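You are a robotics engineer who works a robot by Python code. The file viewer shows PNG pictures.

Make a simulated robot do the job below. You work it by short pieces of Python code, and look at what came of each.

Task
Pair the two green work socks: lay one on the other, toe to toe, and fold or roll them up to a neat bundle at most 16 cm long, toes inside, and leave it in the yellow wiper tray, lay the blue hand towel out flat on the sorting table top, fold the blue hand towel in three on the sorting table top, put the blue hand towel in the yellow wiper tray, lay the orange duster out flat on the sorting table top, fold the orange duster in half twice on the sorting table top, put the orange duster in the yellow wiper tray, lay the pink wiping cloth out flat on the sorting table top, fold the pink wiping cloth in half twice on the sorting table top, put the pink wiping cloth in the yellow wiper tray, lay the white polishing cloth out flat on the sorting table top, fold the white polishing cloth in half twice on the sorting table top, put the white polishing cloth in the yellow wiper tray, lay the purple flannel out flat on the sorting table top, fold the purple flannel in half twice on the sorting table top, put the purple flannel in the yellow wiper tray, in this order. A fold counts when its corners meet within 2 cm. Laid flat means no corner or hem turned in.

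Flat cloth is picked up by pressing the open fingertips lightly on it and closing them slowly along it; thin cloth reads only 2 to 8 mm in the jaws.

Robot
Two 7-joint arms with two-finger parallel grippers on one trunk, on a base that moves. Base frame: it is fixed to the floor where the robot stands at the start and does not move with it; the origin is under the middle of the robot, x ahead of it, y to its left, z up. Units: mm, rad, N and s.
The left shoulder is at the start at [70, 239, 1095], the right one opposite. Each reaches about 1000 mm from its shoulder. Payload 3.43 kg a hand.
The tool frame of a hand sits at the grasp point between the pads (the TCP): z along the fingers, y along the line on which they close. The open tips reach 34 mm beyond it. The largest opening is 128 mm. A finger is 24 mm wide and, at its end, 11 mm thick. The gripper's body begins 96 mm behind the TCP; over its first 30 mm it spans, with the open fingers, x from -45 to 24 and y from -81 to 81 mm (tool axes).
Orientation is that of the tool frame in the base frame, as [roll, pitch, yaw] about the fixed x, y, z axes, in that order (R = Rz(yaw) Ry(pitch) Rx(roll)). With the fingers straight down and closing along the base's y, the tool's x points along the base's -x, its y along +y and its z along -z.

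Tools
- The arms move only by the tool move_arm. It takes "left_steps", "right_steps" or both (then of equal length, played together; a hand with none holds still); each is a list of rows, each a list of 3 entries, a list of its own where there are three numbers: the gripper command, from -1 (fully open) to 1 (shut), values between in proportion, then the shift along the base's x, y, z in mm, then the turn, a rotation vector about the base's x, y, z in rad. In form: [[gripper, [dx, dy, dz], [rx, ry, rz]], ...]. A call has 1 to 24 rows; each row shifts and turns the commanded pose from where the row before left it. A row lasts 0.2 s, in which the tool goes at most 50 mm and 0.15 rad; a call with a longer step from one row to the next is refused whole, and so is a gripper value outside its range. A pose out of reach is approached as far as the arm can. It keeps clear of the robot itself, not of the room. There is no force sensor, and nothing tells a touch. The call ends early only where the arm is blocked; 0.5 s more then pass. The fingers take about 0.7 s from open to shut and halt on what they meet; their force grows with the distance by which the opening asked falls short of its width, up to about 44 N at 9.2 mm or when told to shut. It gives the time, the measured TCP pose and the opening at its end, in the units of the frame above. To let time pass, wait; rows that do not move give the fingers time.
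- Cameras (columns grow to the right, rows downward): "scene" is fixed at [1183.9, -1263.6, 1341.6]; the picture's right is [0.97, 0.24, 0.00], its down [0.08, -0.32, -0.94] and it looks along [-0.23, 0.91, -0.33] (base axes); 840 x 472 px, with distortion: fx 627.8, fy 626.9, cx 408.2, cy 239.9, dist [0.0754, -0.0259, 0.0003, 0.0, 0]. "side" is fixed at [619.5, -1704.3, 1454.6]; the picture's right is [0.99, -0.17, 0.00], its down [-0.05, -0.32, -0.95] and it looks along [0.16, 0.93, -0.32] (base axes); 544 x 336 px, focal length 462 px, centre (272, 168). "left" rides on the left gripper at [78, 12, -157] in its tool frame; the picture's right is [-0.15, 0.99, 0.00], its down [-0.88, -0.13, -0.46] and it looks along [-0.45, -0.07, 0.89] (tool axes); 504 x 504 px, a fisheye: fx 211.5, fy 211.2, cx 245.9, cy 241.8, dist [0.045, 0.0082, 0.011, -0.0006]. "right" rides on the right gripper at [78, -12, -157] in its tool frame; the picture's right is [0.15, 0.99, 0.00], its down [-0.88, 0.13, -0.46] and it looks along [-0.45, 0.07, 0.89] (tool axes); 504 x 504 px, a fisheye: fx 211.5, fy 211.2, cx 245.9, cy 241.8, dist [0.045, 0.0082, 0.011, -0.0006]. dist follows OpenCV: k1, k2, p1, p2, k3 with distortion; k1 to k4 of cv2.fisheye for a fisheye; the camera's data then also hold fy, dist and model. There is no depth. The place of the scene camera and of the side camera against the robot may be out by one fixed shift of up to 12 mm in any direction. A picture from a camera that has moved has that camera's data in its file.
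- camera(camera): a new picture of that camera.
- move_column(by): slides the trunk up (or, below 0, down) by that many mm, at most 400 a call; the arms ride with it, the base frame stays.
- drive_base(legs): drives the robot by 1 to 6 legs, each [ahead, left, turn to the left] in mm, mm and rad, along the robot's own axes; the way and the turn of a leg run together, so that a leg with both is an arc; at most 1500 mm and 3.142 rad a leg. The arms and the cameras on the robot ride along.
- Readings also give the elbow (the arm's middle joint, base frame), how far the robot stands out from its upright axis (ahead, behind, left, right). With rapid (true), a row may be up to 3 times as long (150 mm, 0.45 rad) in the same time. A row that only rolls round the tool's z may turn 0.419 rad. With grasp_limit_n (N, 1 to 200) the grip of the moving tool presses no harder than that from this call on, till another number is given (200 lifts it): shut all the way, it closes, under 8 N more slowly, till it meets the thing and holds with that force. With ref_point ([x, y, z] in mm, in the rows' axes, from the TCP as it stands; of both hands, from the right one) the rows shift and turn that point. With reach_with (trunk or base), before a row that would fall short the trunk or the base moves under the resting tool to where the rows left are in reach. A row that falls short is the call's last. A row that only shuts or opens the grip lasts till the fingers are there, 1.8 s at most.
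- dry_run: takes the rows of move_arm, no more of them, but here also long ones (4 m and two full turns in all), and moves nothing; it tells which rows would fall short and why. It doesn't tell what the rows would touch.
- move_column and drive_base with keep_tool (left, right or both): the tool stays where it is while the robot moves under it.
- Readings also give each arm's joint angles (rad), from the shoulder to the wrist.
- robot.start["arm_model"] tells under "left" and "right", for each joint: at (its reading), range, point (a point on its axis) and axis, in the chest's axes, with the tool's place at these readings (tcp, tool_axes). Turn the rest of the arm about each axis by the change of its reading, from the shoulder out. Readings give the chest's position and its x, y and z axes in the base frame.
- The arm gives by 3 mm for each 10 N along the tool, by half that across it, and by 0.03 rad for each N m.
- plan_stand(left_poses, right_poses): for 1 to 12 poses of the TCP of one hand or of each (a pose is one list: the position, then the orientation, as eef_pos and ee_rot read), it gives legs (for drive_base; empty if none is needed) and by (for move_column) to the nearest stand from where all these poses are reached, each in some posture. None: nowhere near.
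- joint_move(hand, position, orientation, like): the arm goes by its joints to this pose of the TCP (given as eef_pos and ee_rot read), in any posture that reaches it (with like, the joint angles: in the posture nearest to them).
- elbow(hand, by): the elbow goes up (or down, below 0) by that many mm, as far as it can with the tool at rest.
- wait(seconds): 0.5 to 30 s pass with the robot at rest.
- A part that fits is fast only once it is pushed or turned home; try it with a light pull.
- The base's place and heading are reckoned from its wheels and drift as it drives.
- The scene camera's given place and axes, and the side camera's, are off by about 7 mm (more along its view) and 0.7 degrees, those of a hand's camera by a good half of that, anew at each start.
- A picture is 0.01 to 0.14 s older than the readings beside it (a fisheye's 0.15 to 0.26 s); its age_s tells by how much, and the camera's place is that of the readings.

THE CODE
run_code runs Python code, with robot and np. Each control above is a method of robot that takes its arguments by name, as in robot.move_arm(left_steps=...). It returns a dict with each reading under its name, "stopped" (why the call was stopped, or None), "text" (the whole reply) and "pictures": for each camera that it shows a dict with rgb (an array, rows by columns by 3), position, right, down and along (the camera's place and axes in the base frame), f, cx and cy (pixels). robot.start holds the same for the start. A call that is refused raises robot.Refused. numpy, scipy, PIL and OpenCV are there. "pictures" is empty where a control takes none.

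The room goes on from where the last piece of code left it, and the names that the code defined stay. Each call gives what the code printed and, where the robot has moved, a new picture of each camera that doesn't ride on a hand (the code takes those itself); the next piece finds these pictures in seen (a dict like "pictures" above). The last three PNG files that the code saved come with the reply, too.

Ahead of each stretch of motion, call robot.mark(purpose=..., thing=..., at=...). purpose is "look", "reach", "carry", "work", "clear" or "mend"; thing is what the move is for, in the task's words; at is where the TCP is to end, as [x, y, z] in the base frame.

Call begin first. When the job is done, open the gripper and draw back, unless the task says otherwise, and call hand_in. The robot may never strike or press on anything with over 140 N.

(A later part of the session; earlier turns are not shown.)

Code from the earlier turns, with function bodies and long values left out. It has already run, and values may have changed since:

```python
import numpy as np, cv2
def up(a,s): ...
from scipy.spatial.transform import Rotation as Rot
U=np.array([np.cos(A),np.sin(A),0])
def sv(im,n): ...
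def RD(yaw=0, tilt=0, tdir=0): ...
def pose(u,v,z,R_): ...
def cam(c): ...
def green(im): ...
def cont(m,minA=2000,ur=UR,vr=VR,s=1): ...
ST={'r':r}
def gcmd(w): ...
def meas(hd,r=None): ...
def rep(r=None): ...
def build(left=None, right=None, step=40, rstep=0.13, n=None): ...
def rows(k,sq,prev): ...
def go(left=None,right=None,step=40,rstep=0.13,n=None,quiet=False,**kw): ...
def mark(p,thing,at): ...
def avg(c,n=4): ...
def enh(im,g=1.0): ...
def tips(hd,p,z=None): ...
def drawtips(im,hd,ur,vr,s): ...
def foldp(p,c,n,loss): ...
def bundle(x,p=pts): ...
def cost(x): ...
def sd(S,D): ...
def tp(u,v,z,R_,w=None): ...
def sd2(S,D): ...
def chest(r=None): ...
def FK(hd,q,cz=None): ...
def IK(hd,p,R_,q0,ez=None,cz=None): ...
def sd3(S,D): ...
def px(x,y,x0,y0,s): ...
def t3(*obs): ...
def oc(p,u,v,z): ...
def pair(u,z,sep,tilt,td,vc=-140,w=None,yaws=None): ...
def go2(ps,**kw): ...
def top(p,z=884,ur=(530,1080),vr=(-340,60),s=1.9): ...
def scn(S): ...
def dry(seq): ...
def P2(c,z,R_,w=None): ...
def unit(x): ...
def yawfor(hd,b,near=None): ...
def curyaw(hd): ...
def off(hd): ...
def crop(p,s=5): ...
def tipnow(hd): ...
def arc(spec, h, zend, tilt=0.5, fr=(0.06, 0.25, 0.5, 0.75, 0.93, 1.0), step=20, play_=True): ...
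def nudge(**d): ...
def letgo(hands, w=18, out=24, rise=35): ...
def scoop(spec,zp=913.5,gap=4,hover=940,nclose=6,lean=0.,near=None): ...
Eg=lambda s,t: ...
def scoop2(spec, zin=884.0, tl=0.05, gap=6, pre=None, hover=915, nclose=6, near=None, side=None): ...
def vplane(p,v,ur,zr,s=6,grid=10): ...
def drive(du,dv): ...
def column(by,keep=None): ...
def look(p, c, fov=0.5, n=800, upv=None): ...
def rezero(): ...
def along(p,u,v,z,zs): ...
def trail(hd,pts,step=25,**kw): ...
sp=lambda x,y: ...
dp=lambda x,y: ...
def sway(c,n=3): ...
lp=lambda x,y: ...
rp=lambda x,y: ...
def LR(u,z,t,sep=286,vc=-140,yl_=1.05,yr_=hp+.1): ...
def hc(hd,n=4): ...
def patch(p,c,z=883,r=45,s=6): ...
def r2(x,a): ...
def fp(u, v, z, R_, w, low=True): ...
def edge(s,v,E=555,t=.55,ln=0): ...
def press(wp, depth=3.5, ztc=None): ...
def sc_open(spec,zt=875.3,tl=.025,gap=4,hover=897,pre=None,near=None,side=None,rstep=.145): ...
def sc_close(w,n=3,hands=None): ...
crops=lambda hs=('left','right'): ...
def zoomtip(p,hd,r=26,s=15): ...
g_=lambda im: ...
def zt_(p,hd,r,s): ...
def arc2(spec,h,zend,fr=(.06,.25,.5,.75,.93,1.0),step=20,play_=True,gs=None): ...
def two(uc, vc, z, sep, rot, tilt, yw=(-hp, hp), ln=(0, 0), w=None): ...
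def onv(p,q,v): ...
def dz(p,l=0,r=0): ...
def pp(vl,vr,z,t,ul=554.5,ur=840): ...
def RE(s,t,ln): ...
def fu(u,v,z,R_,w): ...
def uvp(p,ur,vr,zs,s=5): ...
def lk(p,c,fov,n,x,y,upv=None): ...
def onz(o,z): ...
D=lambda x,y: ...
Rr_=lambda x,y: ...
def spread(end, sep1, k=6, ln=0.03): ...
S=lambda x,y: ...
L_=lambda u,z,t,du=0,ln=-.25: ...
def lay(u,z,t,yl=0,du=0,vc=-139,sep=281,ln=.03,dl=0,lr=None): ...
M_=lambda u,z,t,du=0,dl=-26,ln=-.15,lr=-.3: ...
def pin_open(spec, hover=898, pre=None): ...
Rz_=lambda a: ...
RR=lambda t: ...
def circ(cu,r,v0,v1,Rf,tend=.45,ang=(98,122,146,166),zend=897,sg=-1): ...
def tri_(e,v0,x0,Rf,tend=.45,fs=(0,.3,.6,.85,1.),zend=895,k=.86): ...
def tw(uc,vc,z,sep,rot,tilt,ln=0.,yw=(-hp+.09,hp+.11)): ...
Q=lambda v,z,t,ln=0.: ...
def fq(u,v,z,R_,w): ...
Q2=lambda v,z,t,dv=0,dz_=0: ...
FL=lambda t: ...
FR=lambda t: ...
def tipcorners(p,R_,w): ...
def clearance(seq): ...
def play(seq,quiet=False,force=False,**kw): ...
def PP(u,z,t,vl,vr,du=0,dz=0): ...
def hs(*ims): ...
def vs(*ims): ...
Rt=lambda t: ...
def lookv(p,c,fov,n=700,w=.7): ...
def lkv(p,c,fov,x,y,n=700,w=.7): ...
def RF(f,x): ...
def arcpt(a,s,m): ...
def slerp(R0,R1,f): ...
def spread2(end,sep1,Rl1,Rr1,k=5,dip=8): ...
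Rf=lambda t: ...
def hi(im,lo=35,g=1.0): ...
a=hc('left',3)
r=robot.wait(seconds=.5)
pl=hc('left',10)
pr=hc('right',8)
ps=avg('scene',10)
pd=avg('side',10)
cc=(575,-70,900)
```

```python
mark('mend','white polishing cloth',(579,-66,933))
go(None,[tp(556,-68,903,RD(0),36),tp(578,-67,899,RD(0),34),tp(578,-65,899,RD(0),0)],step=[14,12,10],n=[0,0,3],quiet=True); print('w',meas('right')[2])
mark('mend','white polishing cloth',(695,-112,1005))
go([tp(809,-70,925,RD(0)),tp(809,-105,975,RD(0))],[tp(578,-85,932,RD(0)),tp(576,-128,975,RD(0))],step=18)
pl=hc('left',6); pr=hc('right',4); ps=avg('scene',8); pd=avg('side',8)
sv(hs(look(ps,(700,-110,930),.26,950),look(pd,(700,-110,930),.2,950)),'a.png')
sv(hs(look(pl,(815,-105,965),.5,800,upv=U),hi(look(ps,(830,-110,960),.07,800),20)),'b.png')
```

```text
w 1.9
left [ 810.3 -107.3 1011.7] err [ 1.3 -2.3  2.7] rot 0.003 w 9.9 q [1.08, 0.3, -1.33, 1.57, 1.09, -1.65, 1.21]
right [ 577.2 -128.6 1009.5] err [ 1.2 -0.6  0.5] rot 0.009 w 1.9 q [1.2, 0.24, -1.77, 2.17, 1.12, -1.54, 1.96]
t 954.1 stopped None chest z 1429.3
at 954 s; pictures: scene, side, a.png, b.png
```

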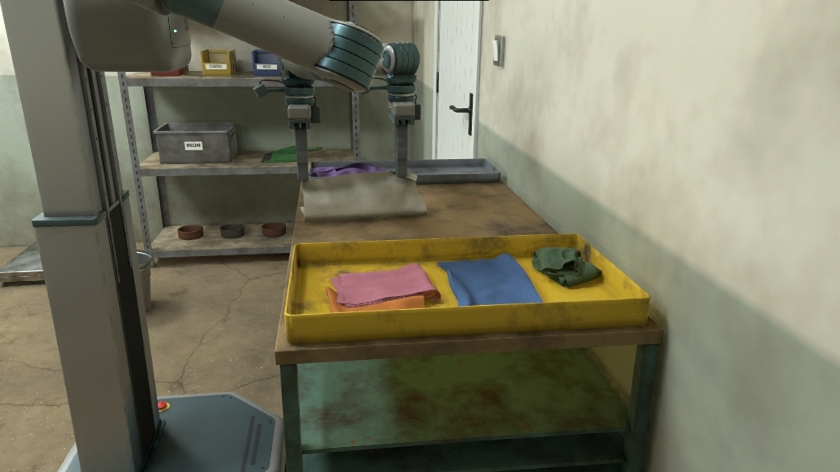

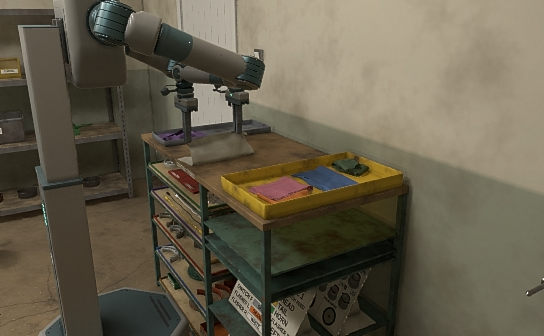

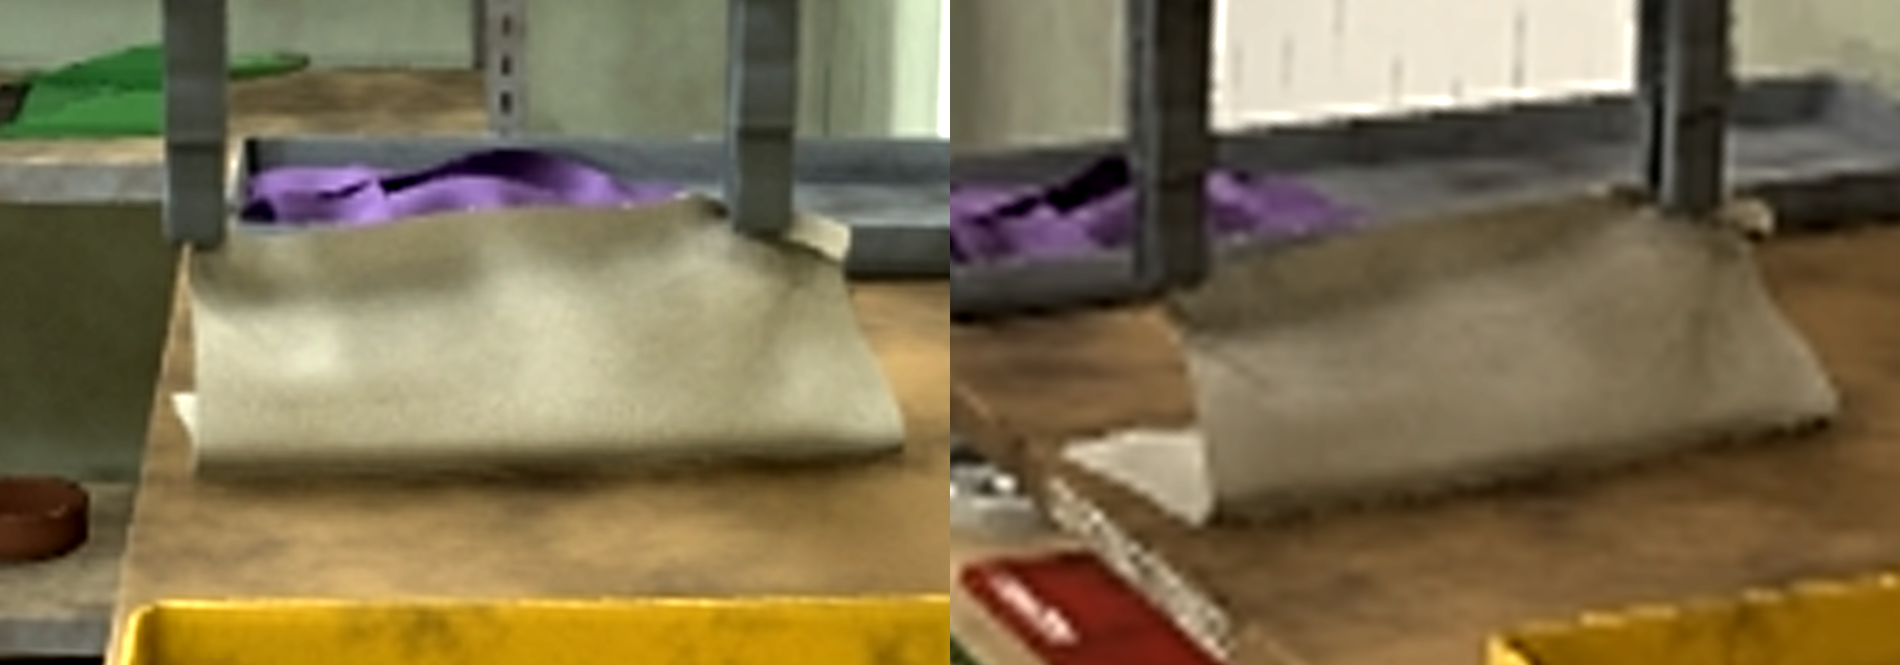

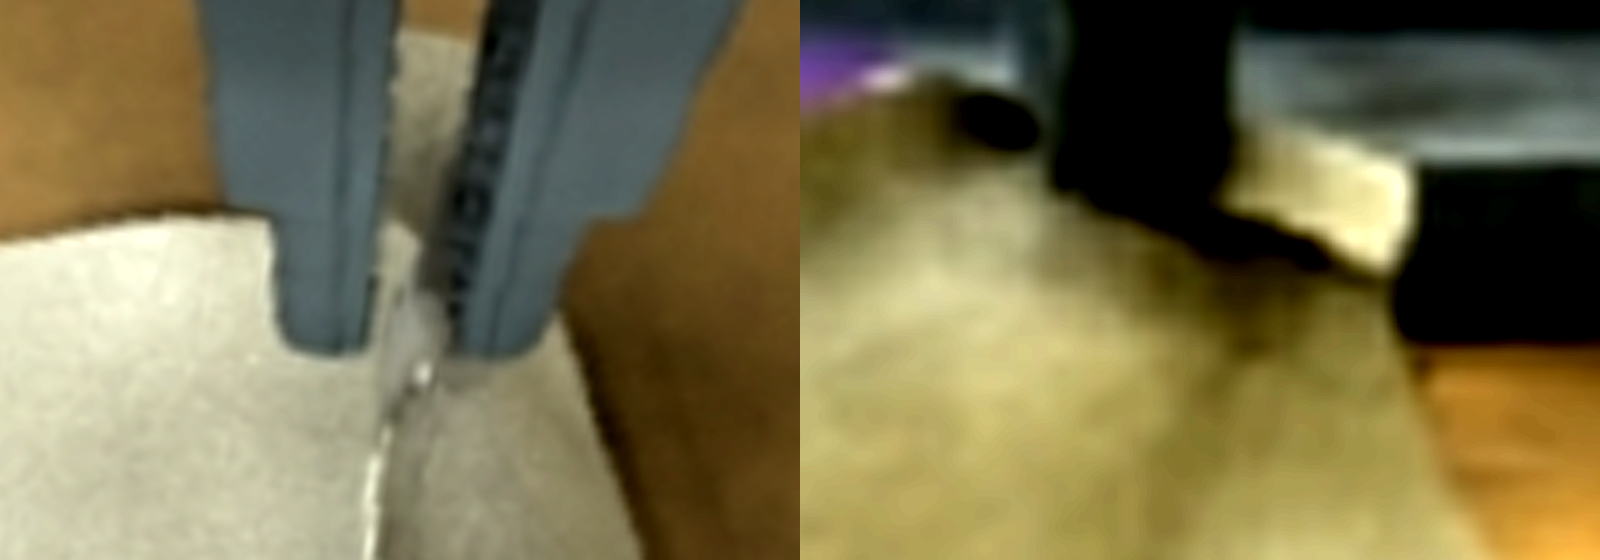

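```python
mark('work','white polishing cloth',(690,-32,922))
go([tp(809,-97,981,Rf(.1)),tp(809,-65,946,Rf(.3)),tp(808,-46,908,Rf(.5)),tp(808,-41,894,Rf(.55))],[tp(575,-118,975,Rf(.1)),tp(573,-86,941,Rf(.3)),tp(571,-64,906,Rf(.5)),tp(570,-58,893,Rf(.6))],step=[14,16,14,8])
pr=hc('right',4); pl=hc('left',4); ps=avg('scene',4)
sv(hs(top(pl,886,(720,890),(-180,20),4),top(pr,886,(520,690),(-200,0),4)),'b.png'); sv(hs(look(ps,(700,-100,900),.26,950),look(avg('side',4),(700,-100,900),.2,950)),'a.png')
```

```text
left [811.3 -24.6 923.1] err [ 3.3 -1.4  0.1] rot 0.007 w 9.8 q [0.77, 0.6, -1.11, 1.52, 1.35, -1.11, 0.68]
right [570.3 -38.9 924.1] err [ 0.3 -0.1  3. ] rot 0.006 w 1.9 q [1.09, -0.31, -1.99, 1.4, 1.31, -1.84, 1.86]
t 957.1 stopped None chest z 1429.5
at 957 s; pictures: scene, side, b.png, a.png
```

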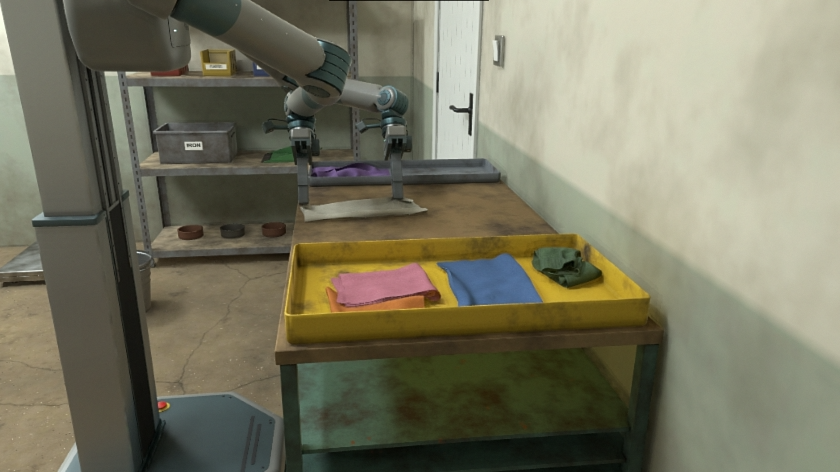

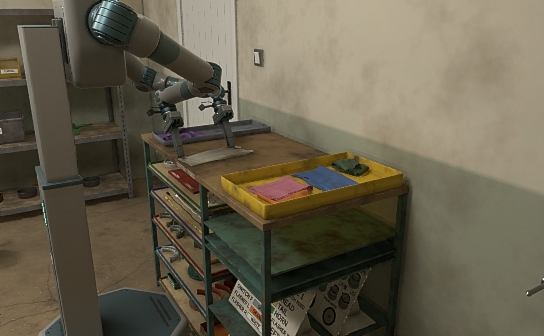

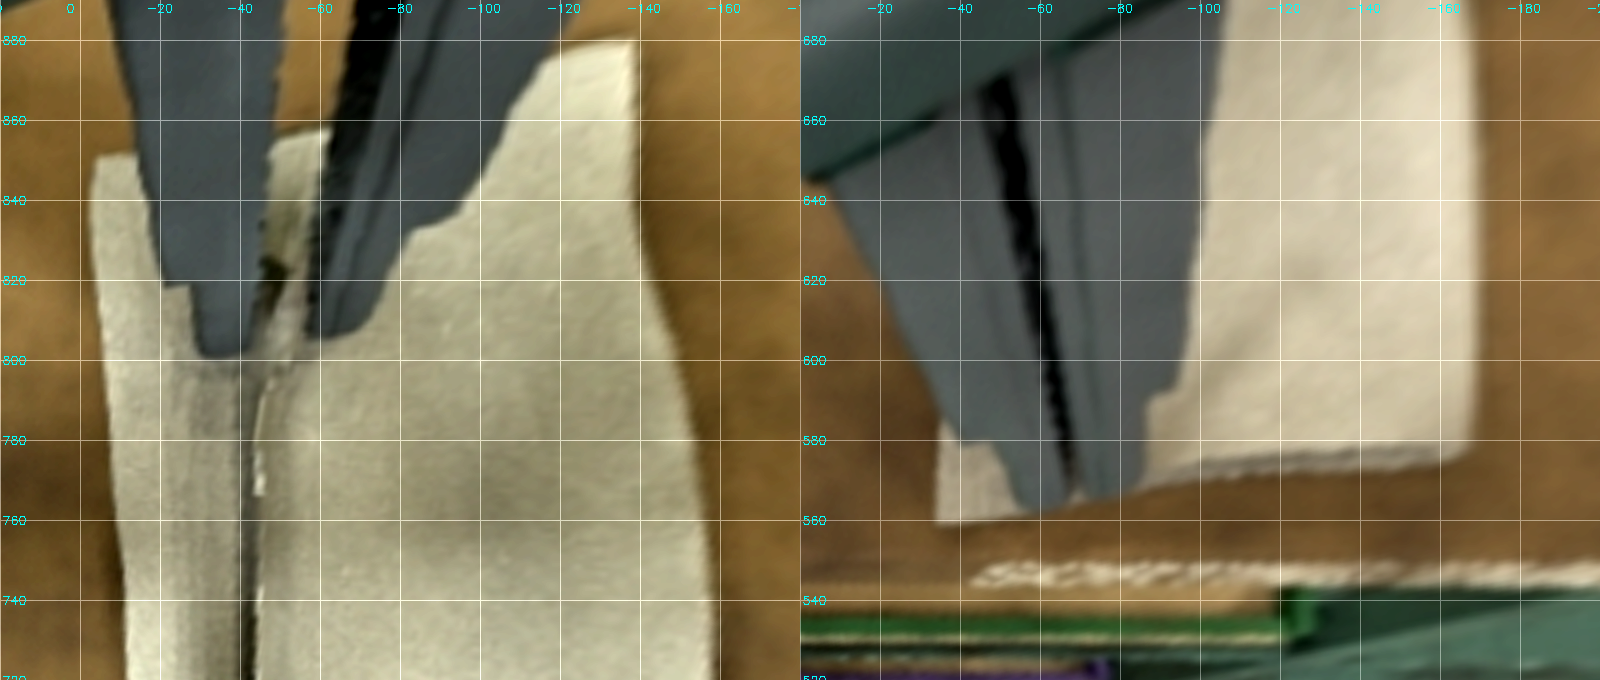

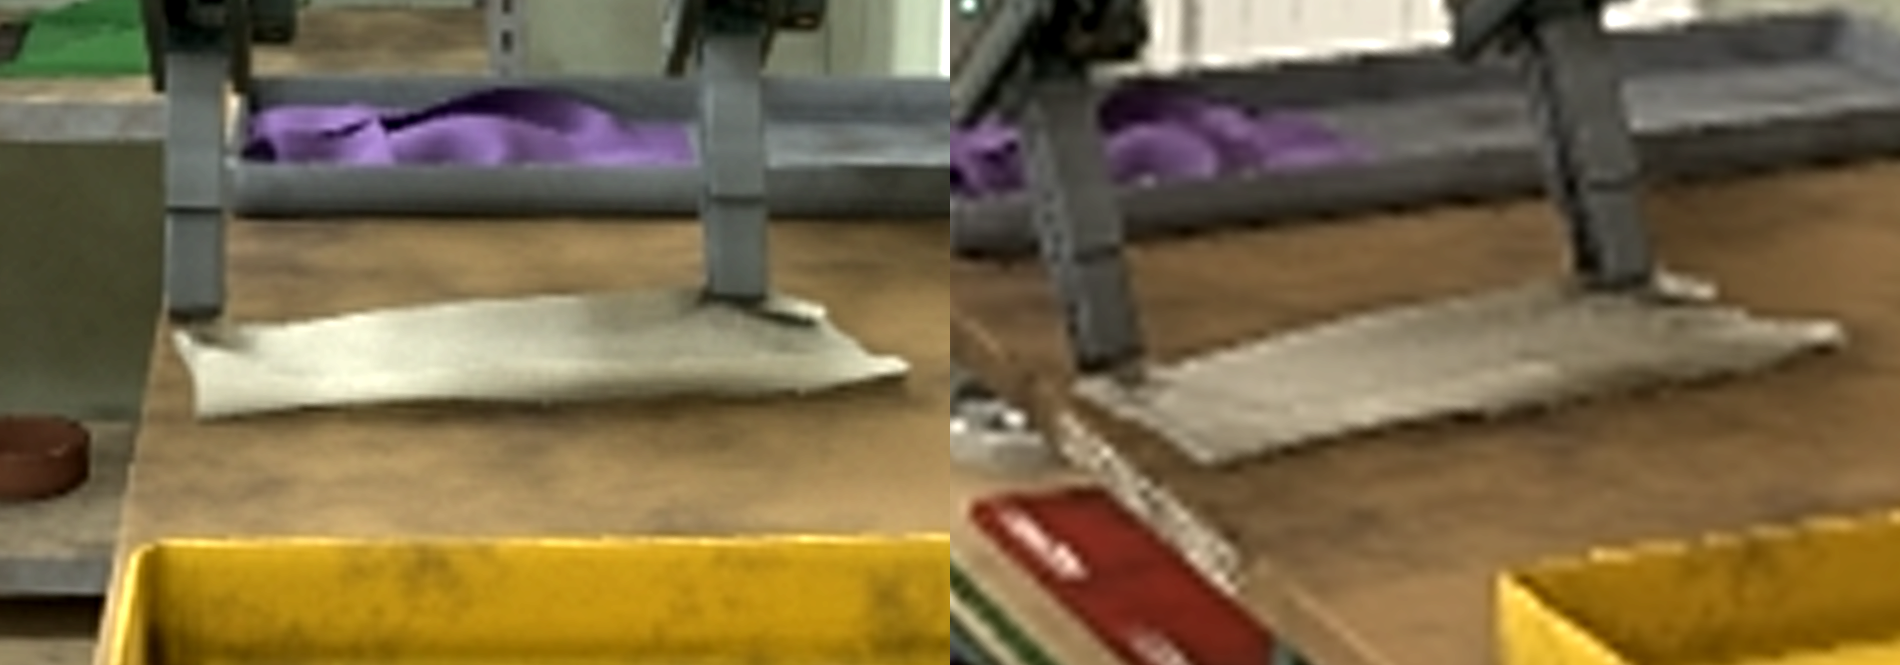

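```python
go([tp(808,-37,893,Rf(.55))],[tp(570,-54,890,Rf(.6))],step=5,quiet=True)
mark('clear','white polishing cloth',(700,0,970))
go([tp(808,-40,895,Rf(.5),20),tp(808,-12,895,Rf(.4),20),tp(815,-8,938,Rf(.15),34)],[tp(570,-59,893,Rf(.55),18),tp(570,-30,893,Rf(.45),18),tp(570,-30,938,Rf(.15),34)],step=[10,11,22],n=[2,0,0])
pr=hc('right',6); pl=hc('left',8); ps=avg('scene',8); pd=avg('side',8)
sv(hs(hi(top(pl,886,(700,890),(-180,20),4),15),hi(top(pr,886,(520,710),(-200,0),4),15)),'b.png'); sv(vs(hs(look(ps,(700,-100,900),.26,950)[150:500],look(pd,(700,-100,900),.2,950)[150:500]),hs(hi(look(pl,(830,-45,892),.4,800,upv=U),10),hi(look(ps,(830,-50,895),.06,800),20))),'a.png')
```

```text
left [817.9  -5.5 972.9] err [ 2.9 -2.6  1.3] rot 0.009 w 34.0 q [0.97, 0.55, -1.26, 1.62, 1.14, -1.44, 1.0]
right [569.4 -27.  971.8] err [-0.6 -2.   0.2] rot 0.010 w 34.1 q [1.16, -0.09, -1.83, 1.81, 1.18, -1.61, 1.96]
t 960.9 stopped None chest z 1429.7
at 961 s; pictures: scene, side, b.png, a.png
```

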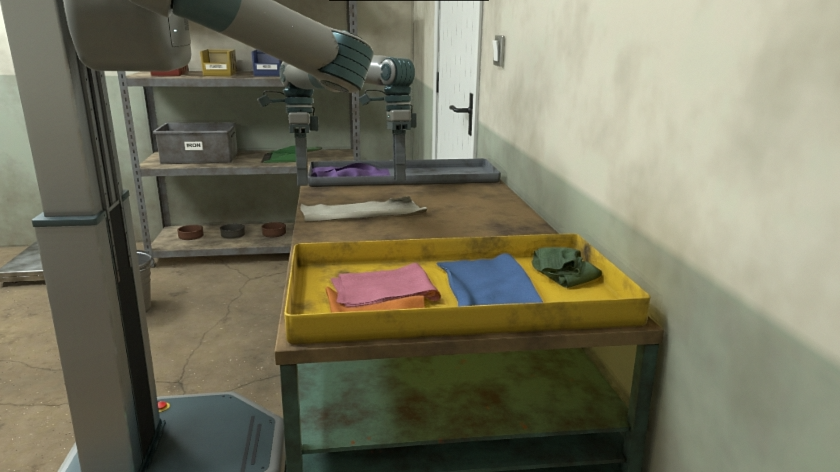

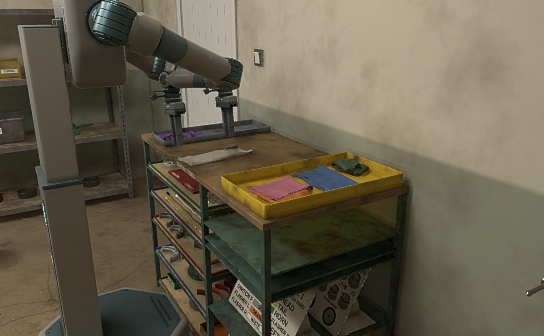

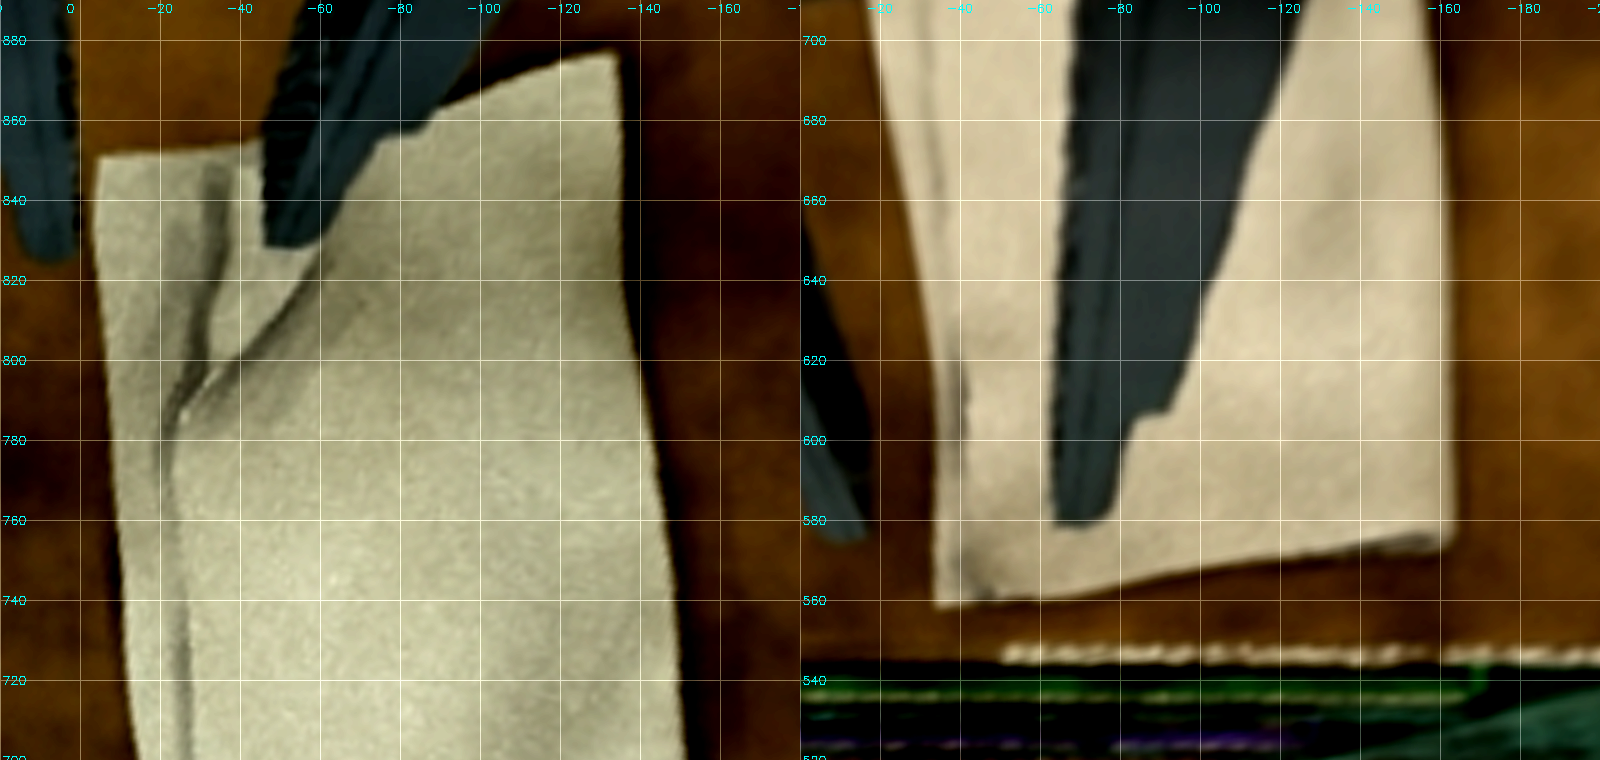

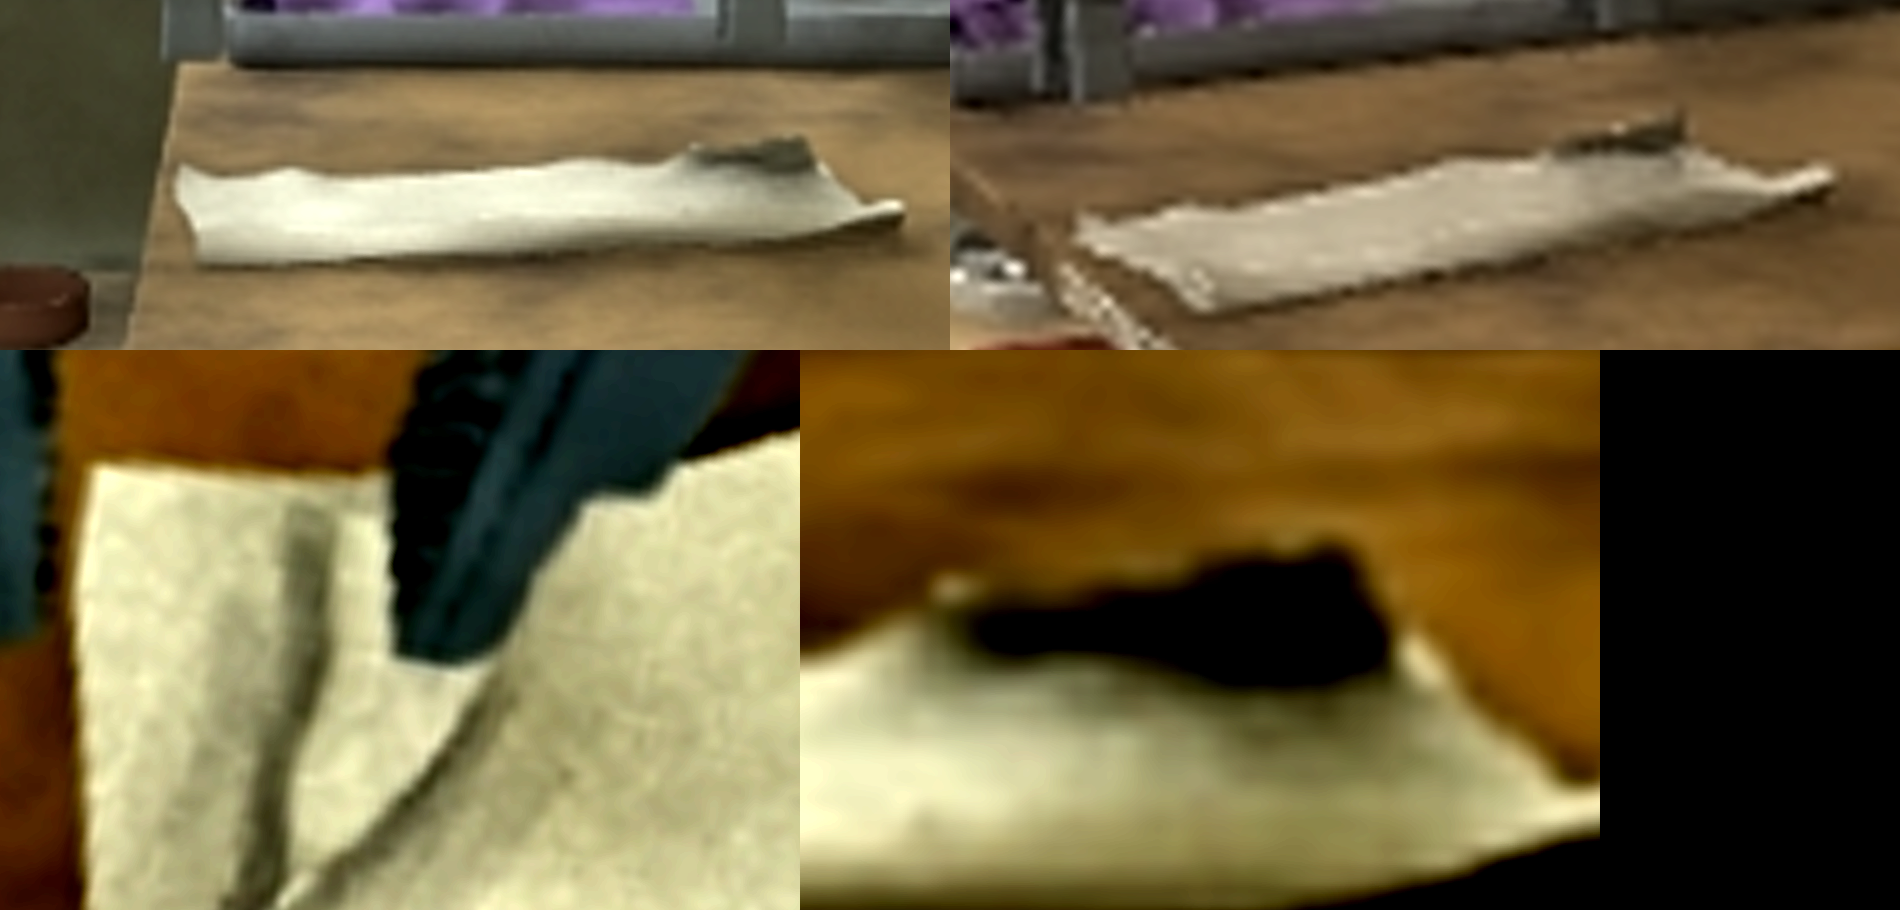

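```python
mark('mend','white polishing cloth',(831,-32,915))
Rr=RE(-1,.5,.06)
L=[tp(828,-60,932,RD(0),0),tp(831,-86,912,RD(0),0),tp(831,-84,890,RD(0)),tp(831,-50,890,RD(0)),tp(831,-31,888.5,RD(0)),tp(831,-31,880,RD(0)),tp(828,-31,925,RD(0))]
R=[tp(572,-55,945,RD(.35,.1,0),45),tp(574,-85,948,RD(.7,.2,0),60),tp(574,-115,945,RD(1.05,.3,0),75),tp(570,-140,935,RD(1.4,.45,0),90),fu(605,-146,925,Rr,98),fu(605,-146,915,Rr,98),fu(605,-146,905,Rr,98)]
go(L,R,step=[25,20,12,10,10,5,25],n=[3,0,0,0,0,3,0],rstep=.14)
pr=hc('right',4); pl=hc('left',8); ps=avg('scene',8)
sv(hs(hi(top(pl,886,(700,890),(-180,20),4),15),hi(top(pr,886,(520,710),(-200,0),4),15)),'b.png'); sv(hs(look(ps,(700,-100,900),.26,950)[150:500],hi(look(ps,(830,-40,895),.06,600),20)),'a.png')
```

```text
left [830.3 -34.  959.9] err [ 2.3 -3.   0.9] rot 0.006 w 0.1 q [1.02, 0.41, -1.34, 1.51, 1.06, -1.53, 1.06]
right [ 547.4 -146.5  911.6] err [ 1.7 -0.2  0.3] rot 0.009 w 98.1 q [1.15, 0.04, -2.34, 2.22, 0.39, -1.66, 0.94]
t 966.5 stopped None chest z 1430.7
at 967 s; pictures: scene, side, b.png, a.png
```

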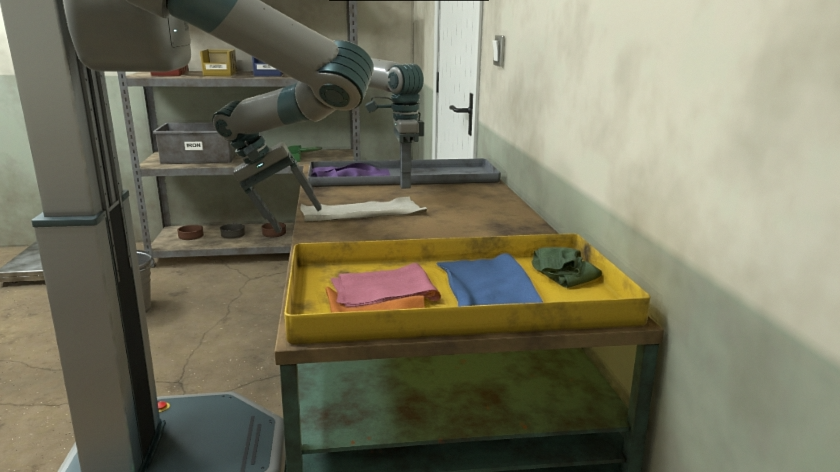

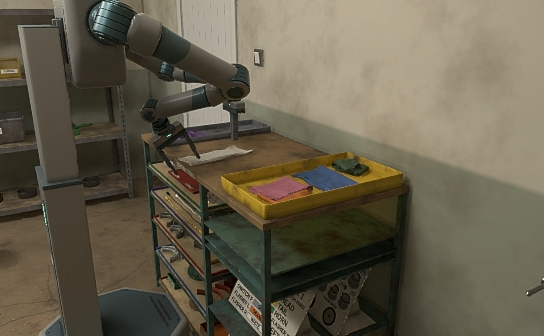

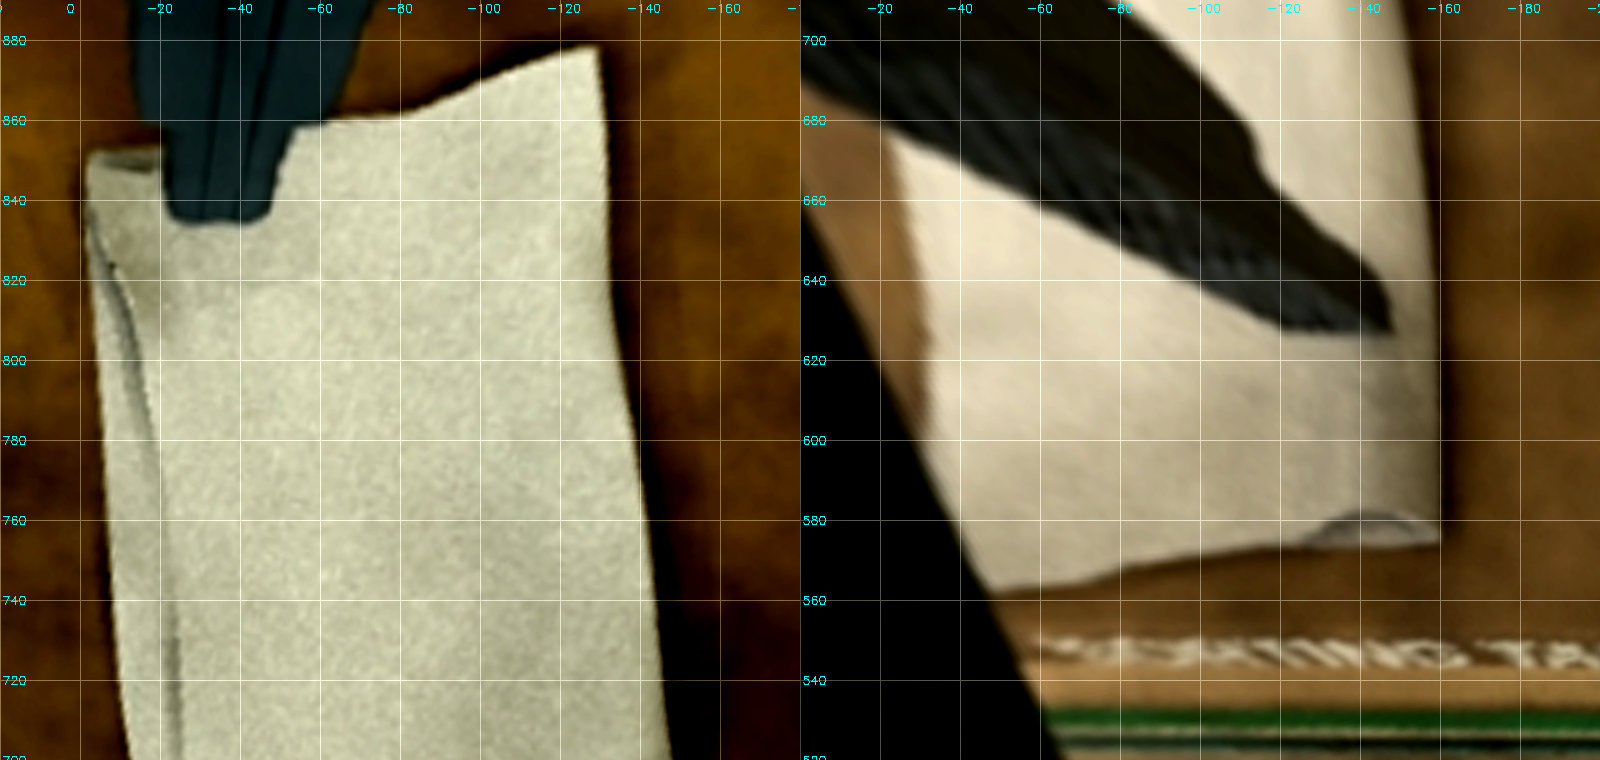

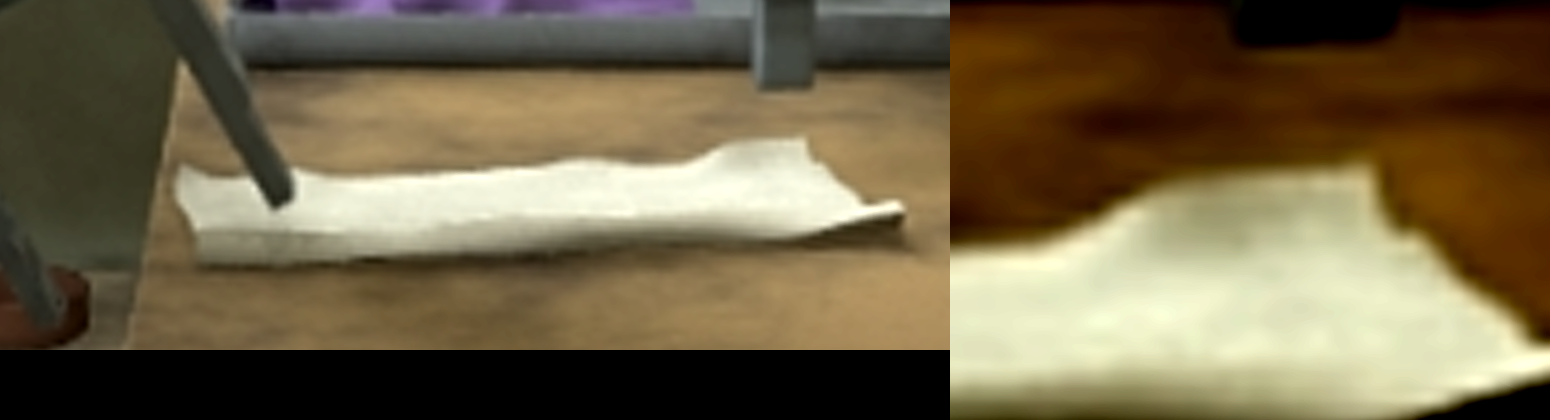

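```python
Rl=RE(1,.5,.22); Rr=RE(-1,.5,.08)
mark('reach','white polishing cloth',(545,-98,910))
go([tp(760,-30,950,RD(-.6,.12,0),40),tp(670,-35,950,RE(1,.3,.15)*Rot.from_euler('z',-.3),80),fu(612,-48,935,Rl,98),fu(602,-52,897,Rl,98)],[None,None,fu(606,-146,902,Rr,98),fu(612,-146,899,Rr,98)],step=30,rstep=.14,quiet=True)
mark('work','white polishing cloth',(505,-100,888))
go([fu(602,-52,880,Rl,98),fu(566,-55,880,Rl,98)],[fu(612,-146,879.3,Rr,98),fu(569,-149,879.3,Rr,98)],step=[9,10])
pl=hc('left',6); pr=hc('right',6); ps=avg('scene',4)
sv(hs(hi(top(pl,884,(490,700),(-190,0),4),10),hi(top(pr,884,(490,700),(-190,0),4),10)),'b.png'); sv(look(ps,(670,-100,890),.28,1200)[250:650],'a.png')
```

```text
left [509.5 -55.  890.3] err [ 2.8 -1.4  4.1] rot 0.012 w 98.4 q [0.67, 0.56, -2.0, 2.33, -0.16, -1.57, 0.45]
right [ 511.5 -149.1  888. ] err [1.8 0.4 2.4] rot 0.006 w 98.4 q [0.98, 0.11, -2.3, 2.2, 0.23, -1.75, 0.84]
t 972.3 stopped None chest z 1429.7
at 972 s; pictures: scene, side, b.png, a.png
```

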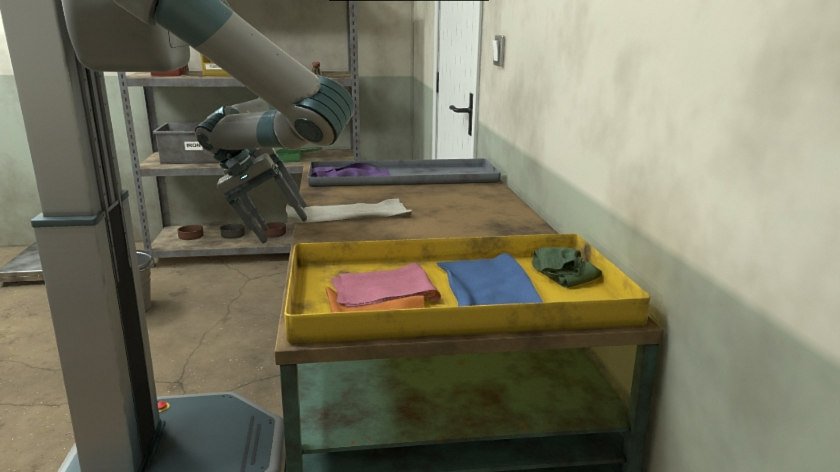

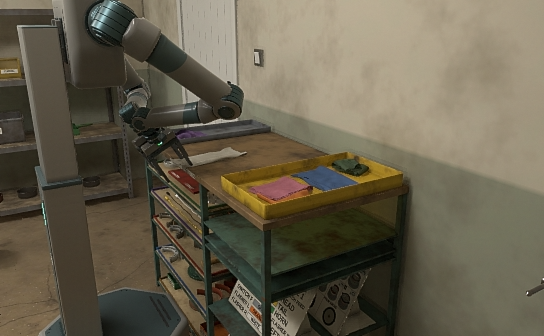

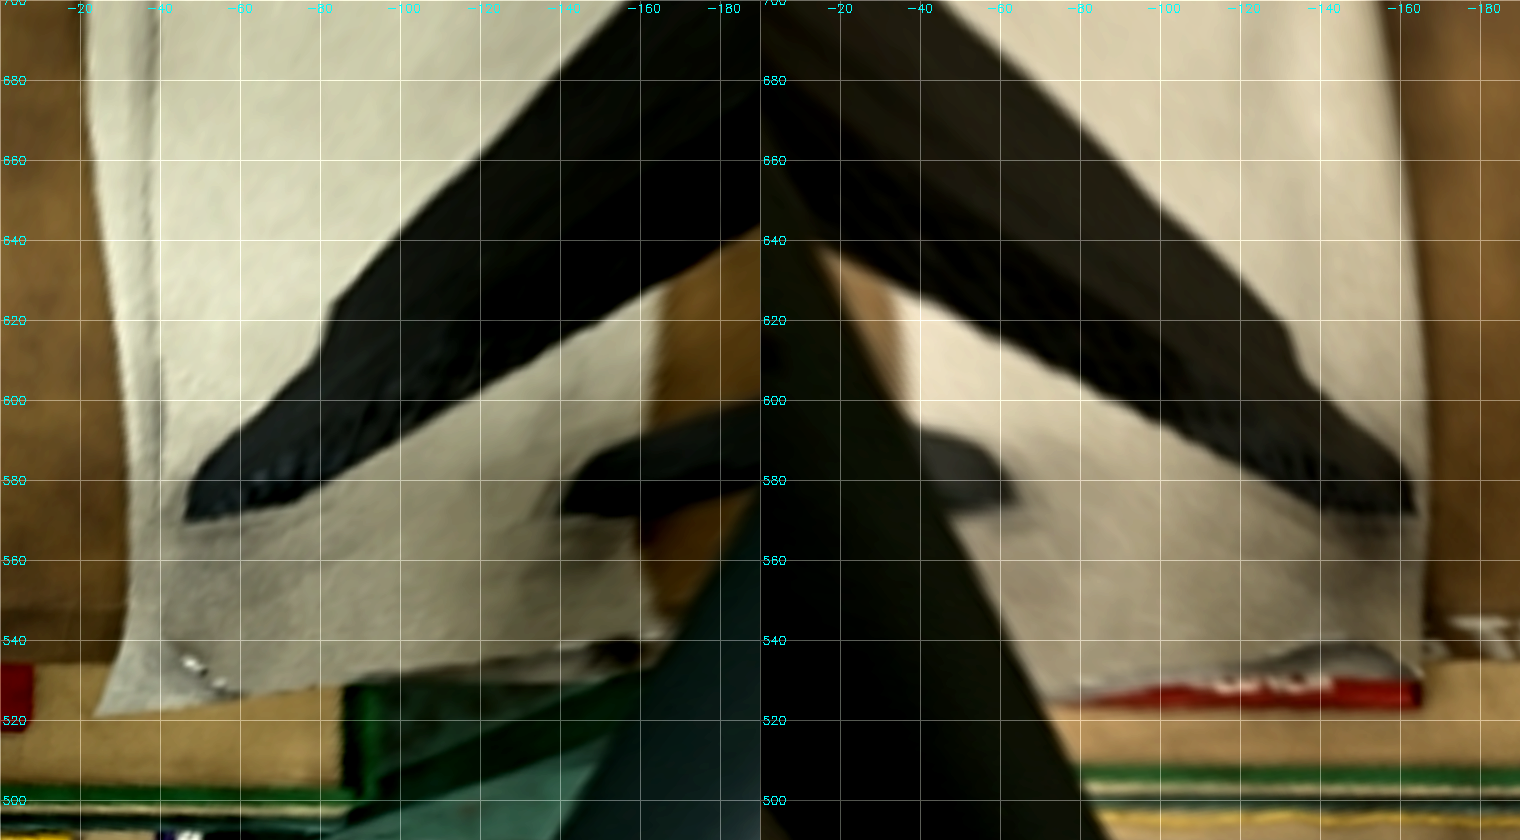

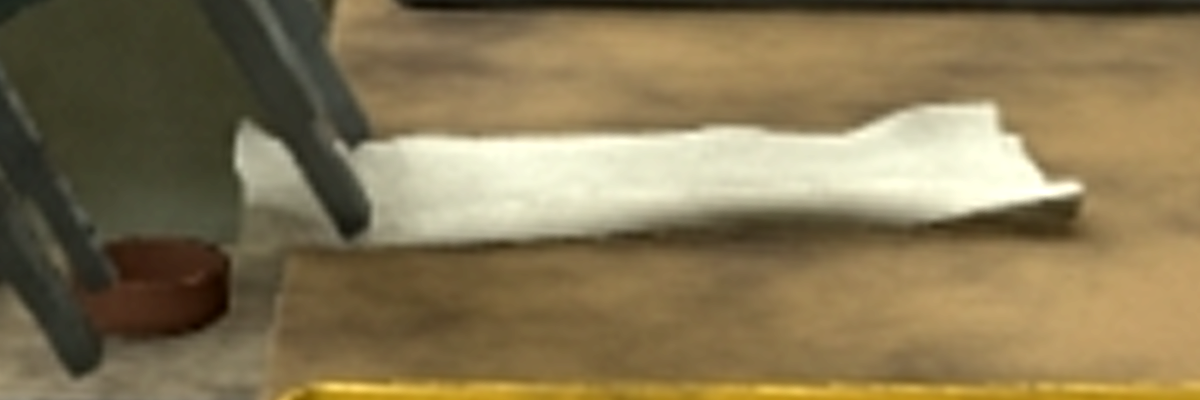

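```python
ps=avg('scene',4); pd=avg('side',4); pl=hc('left'); pr=hc('right')
sv('a.png',hs([enh(pl['rgb']),enh(pr['rgb'])]) if False else np.hstack([enh(pl['rgb']),enh(pr['rgb'])])) if False else None
```

```text
at 972 s; pictures: none, as the robot has not moved
```

```python
sv(hs(up(enh(pl['rgb']),1.8),up(enh(pr['rgb']),1.8)),'a.png')
sv(hs(top(pl,884,(480,880),(-260,60),2.2),top(pr,884,(480,880),(-260,60),2.2)),'b.png')
sv(crop(ps,7),'c.png')
```

```text
at 972 s; pictures: a.png, b.png, c.png
```

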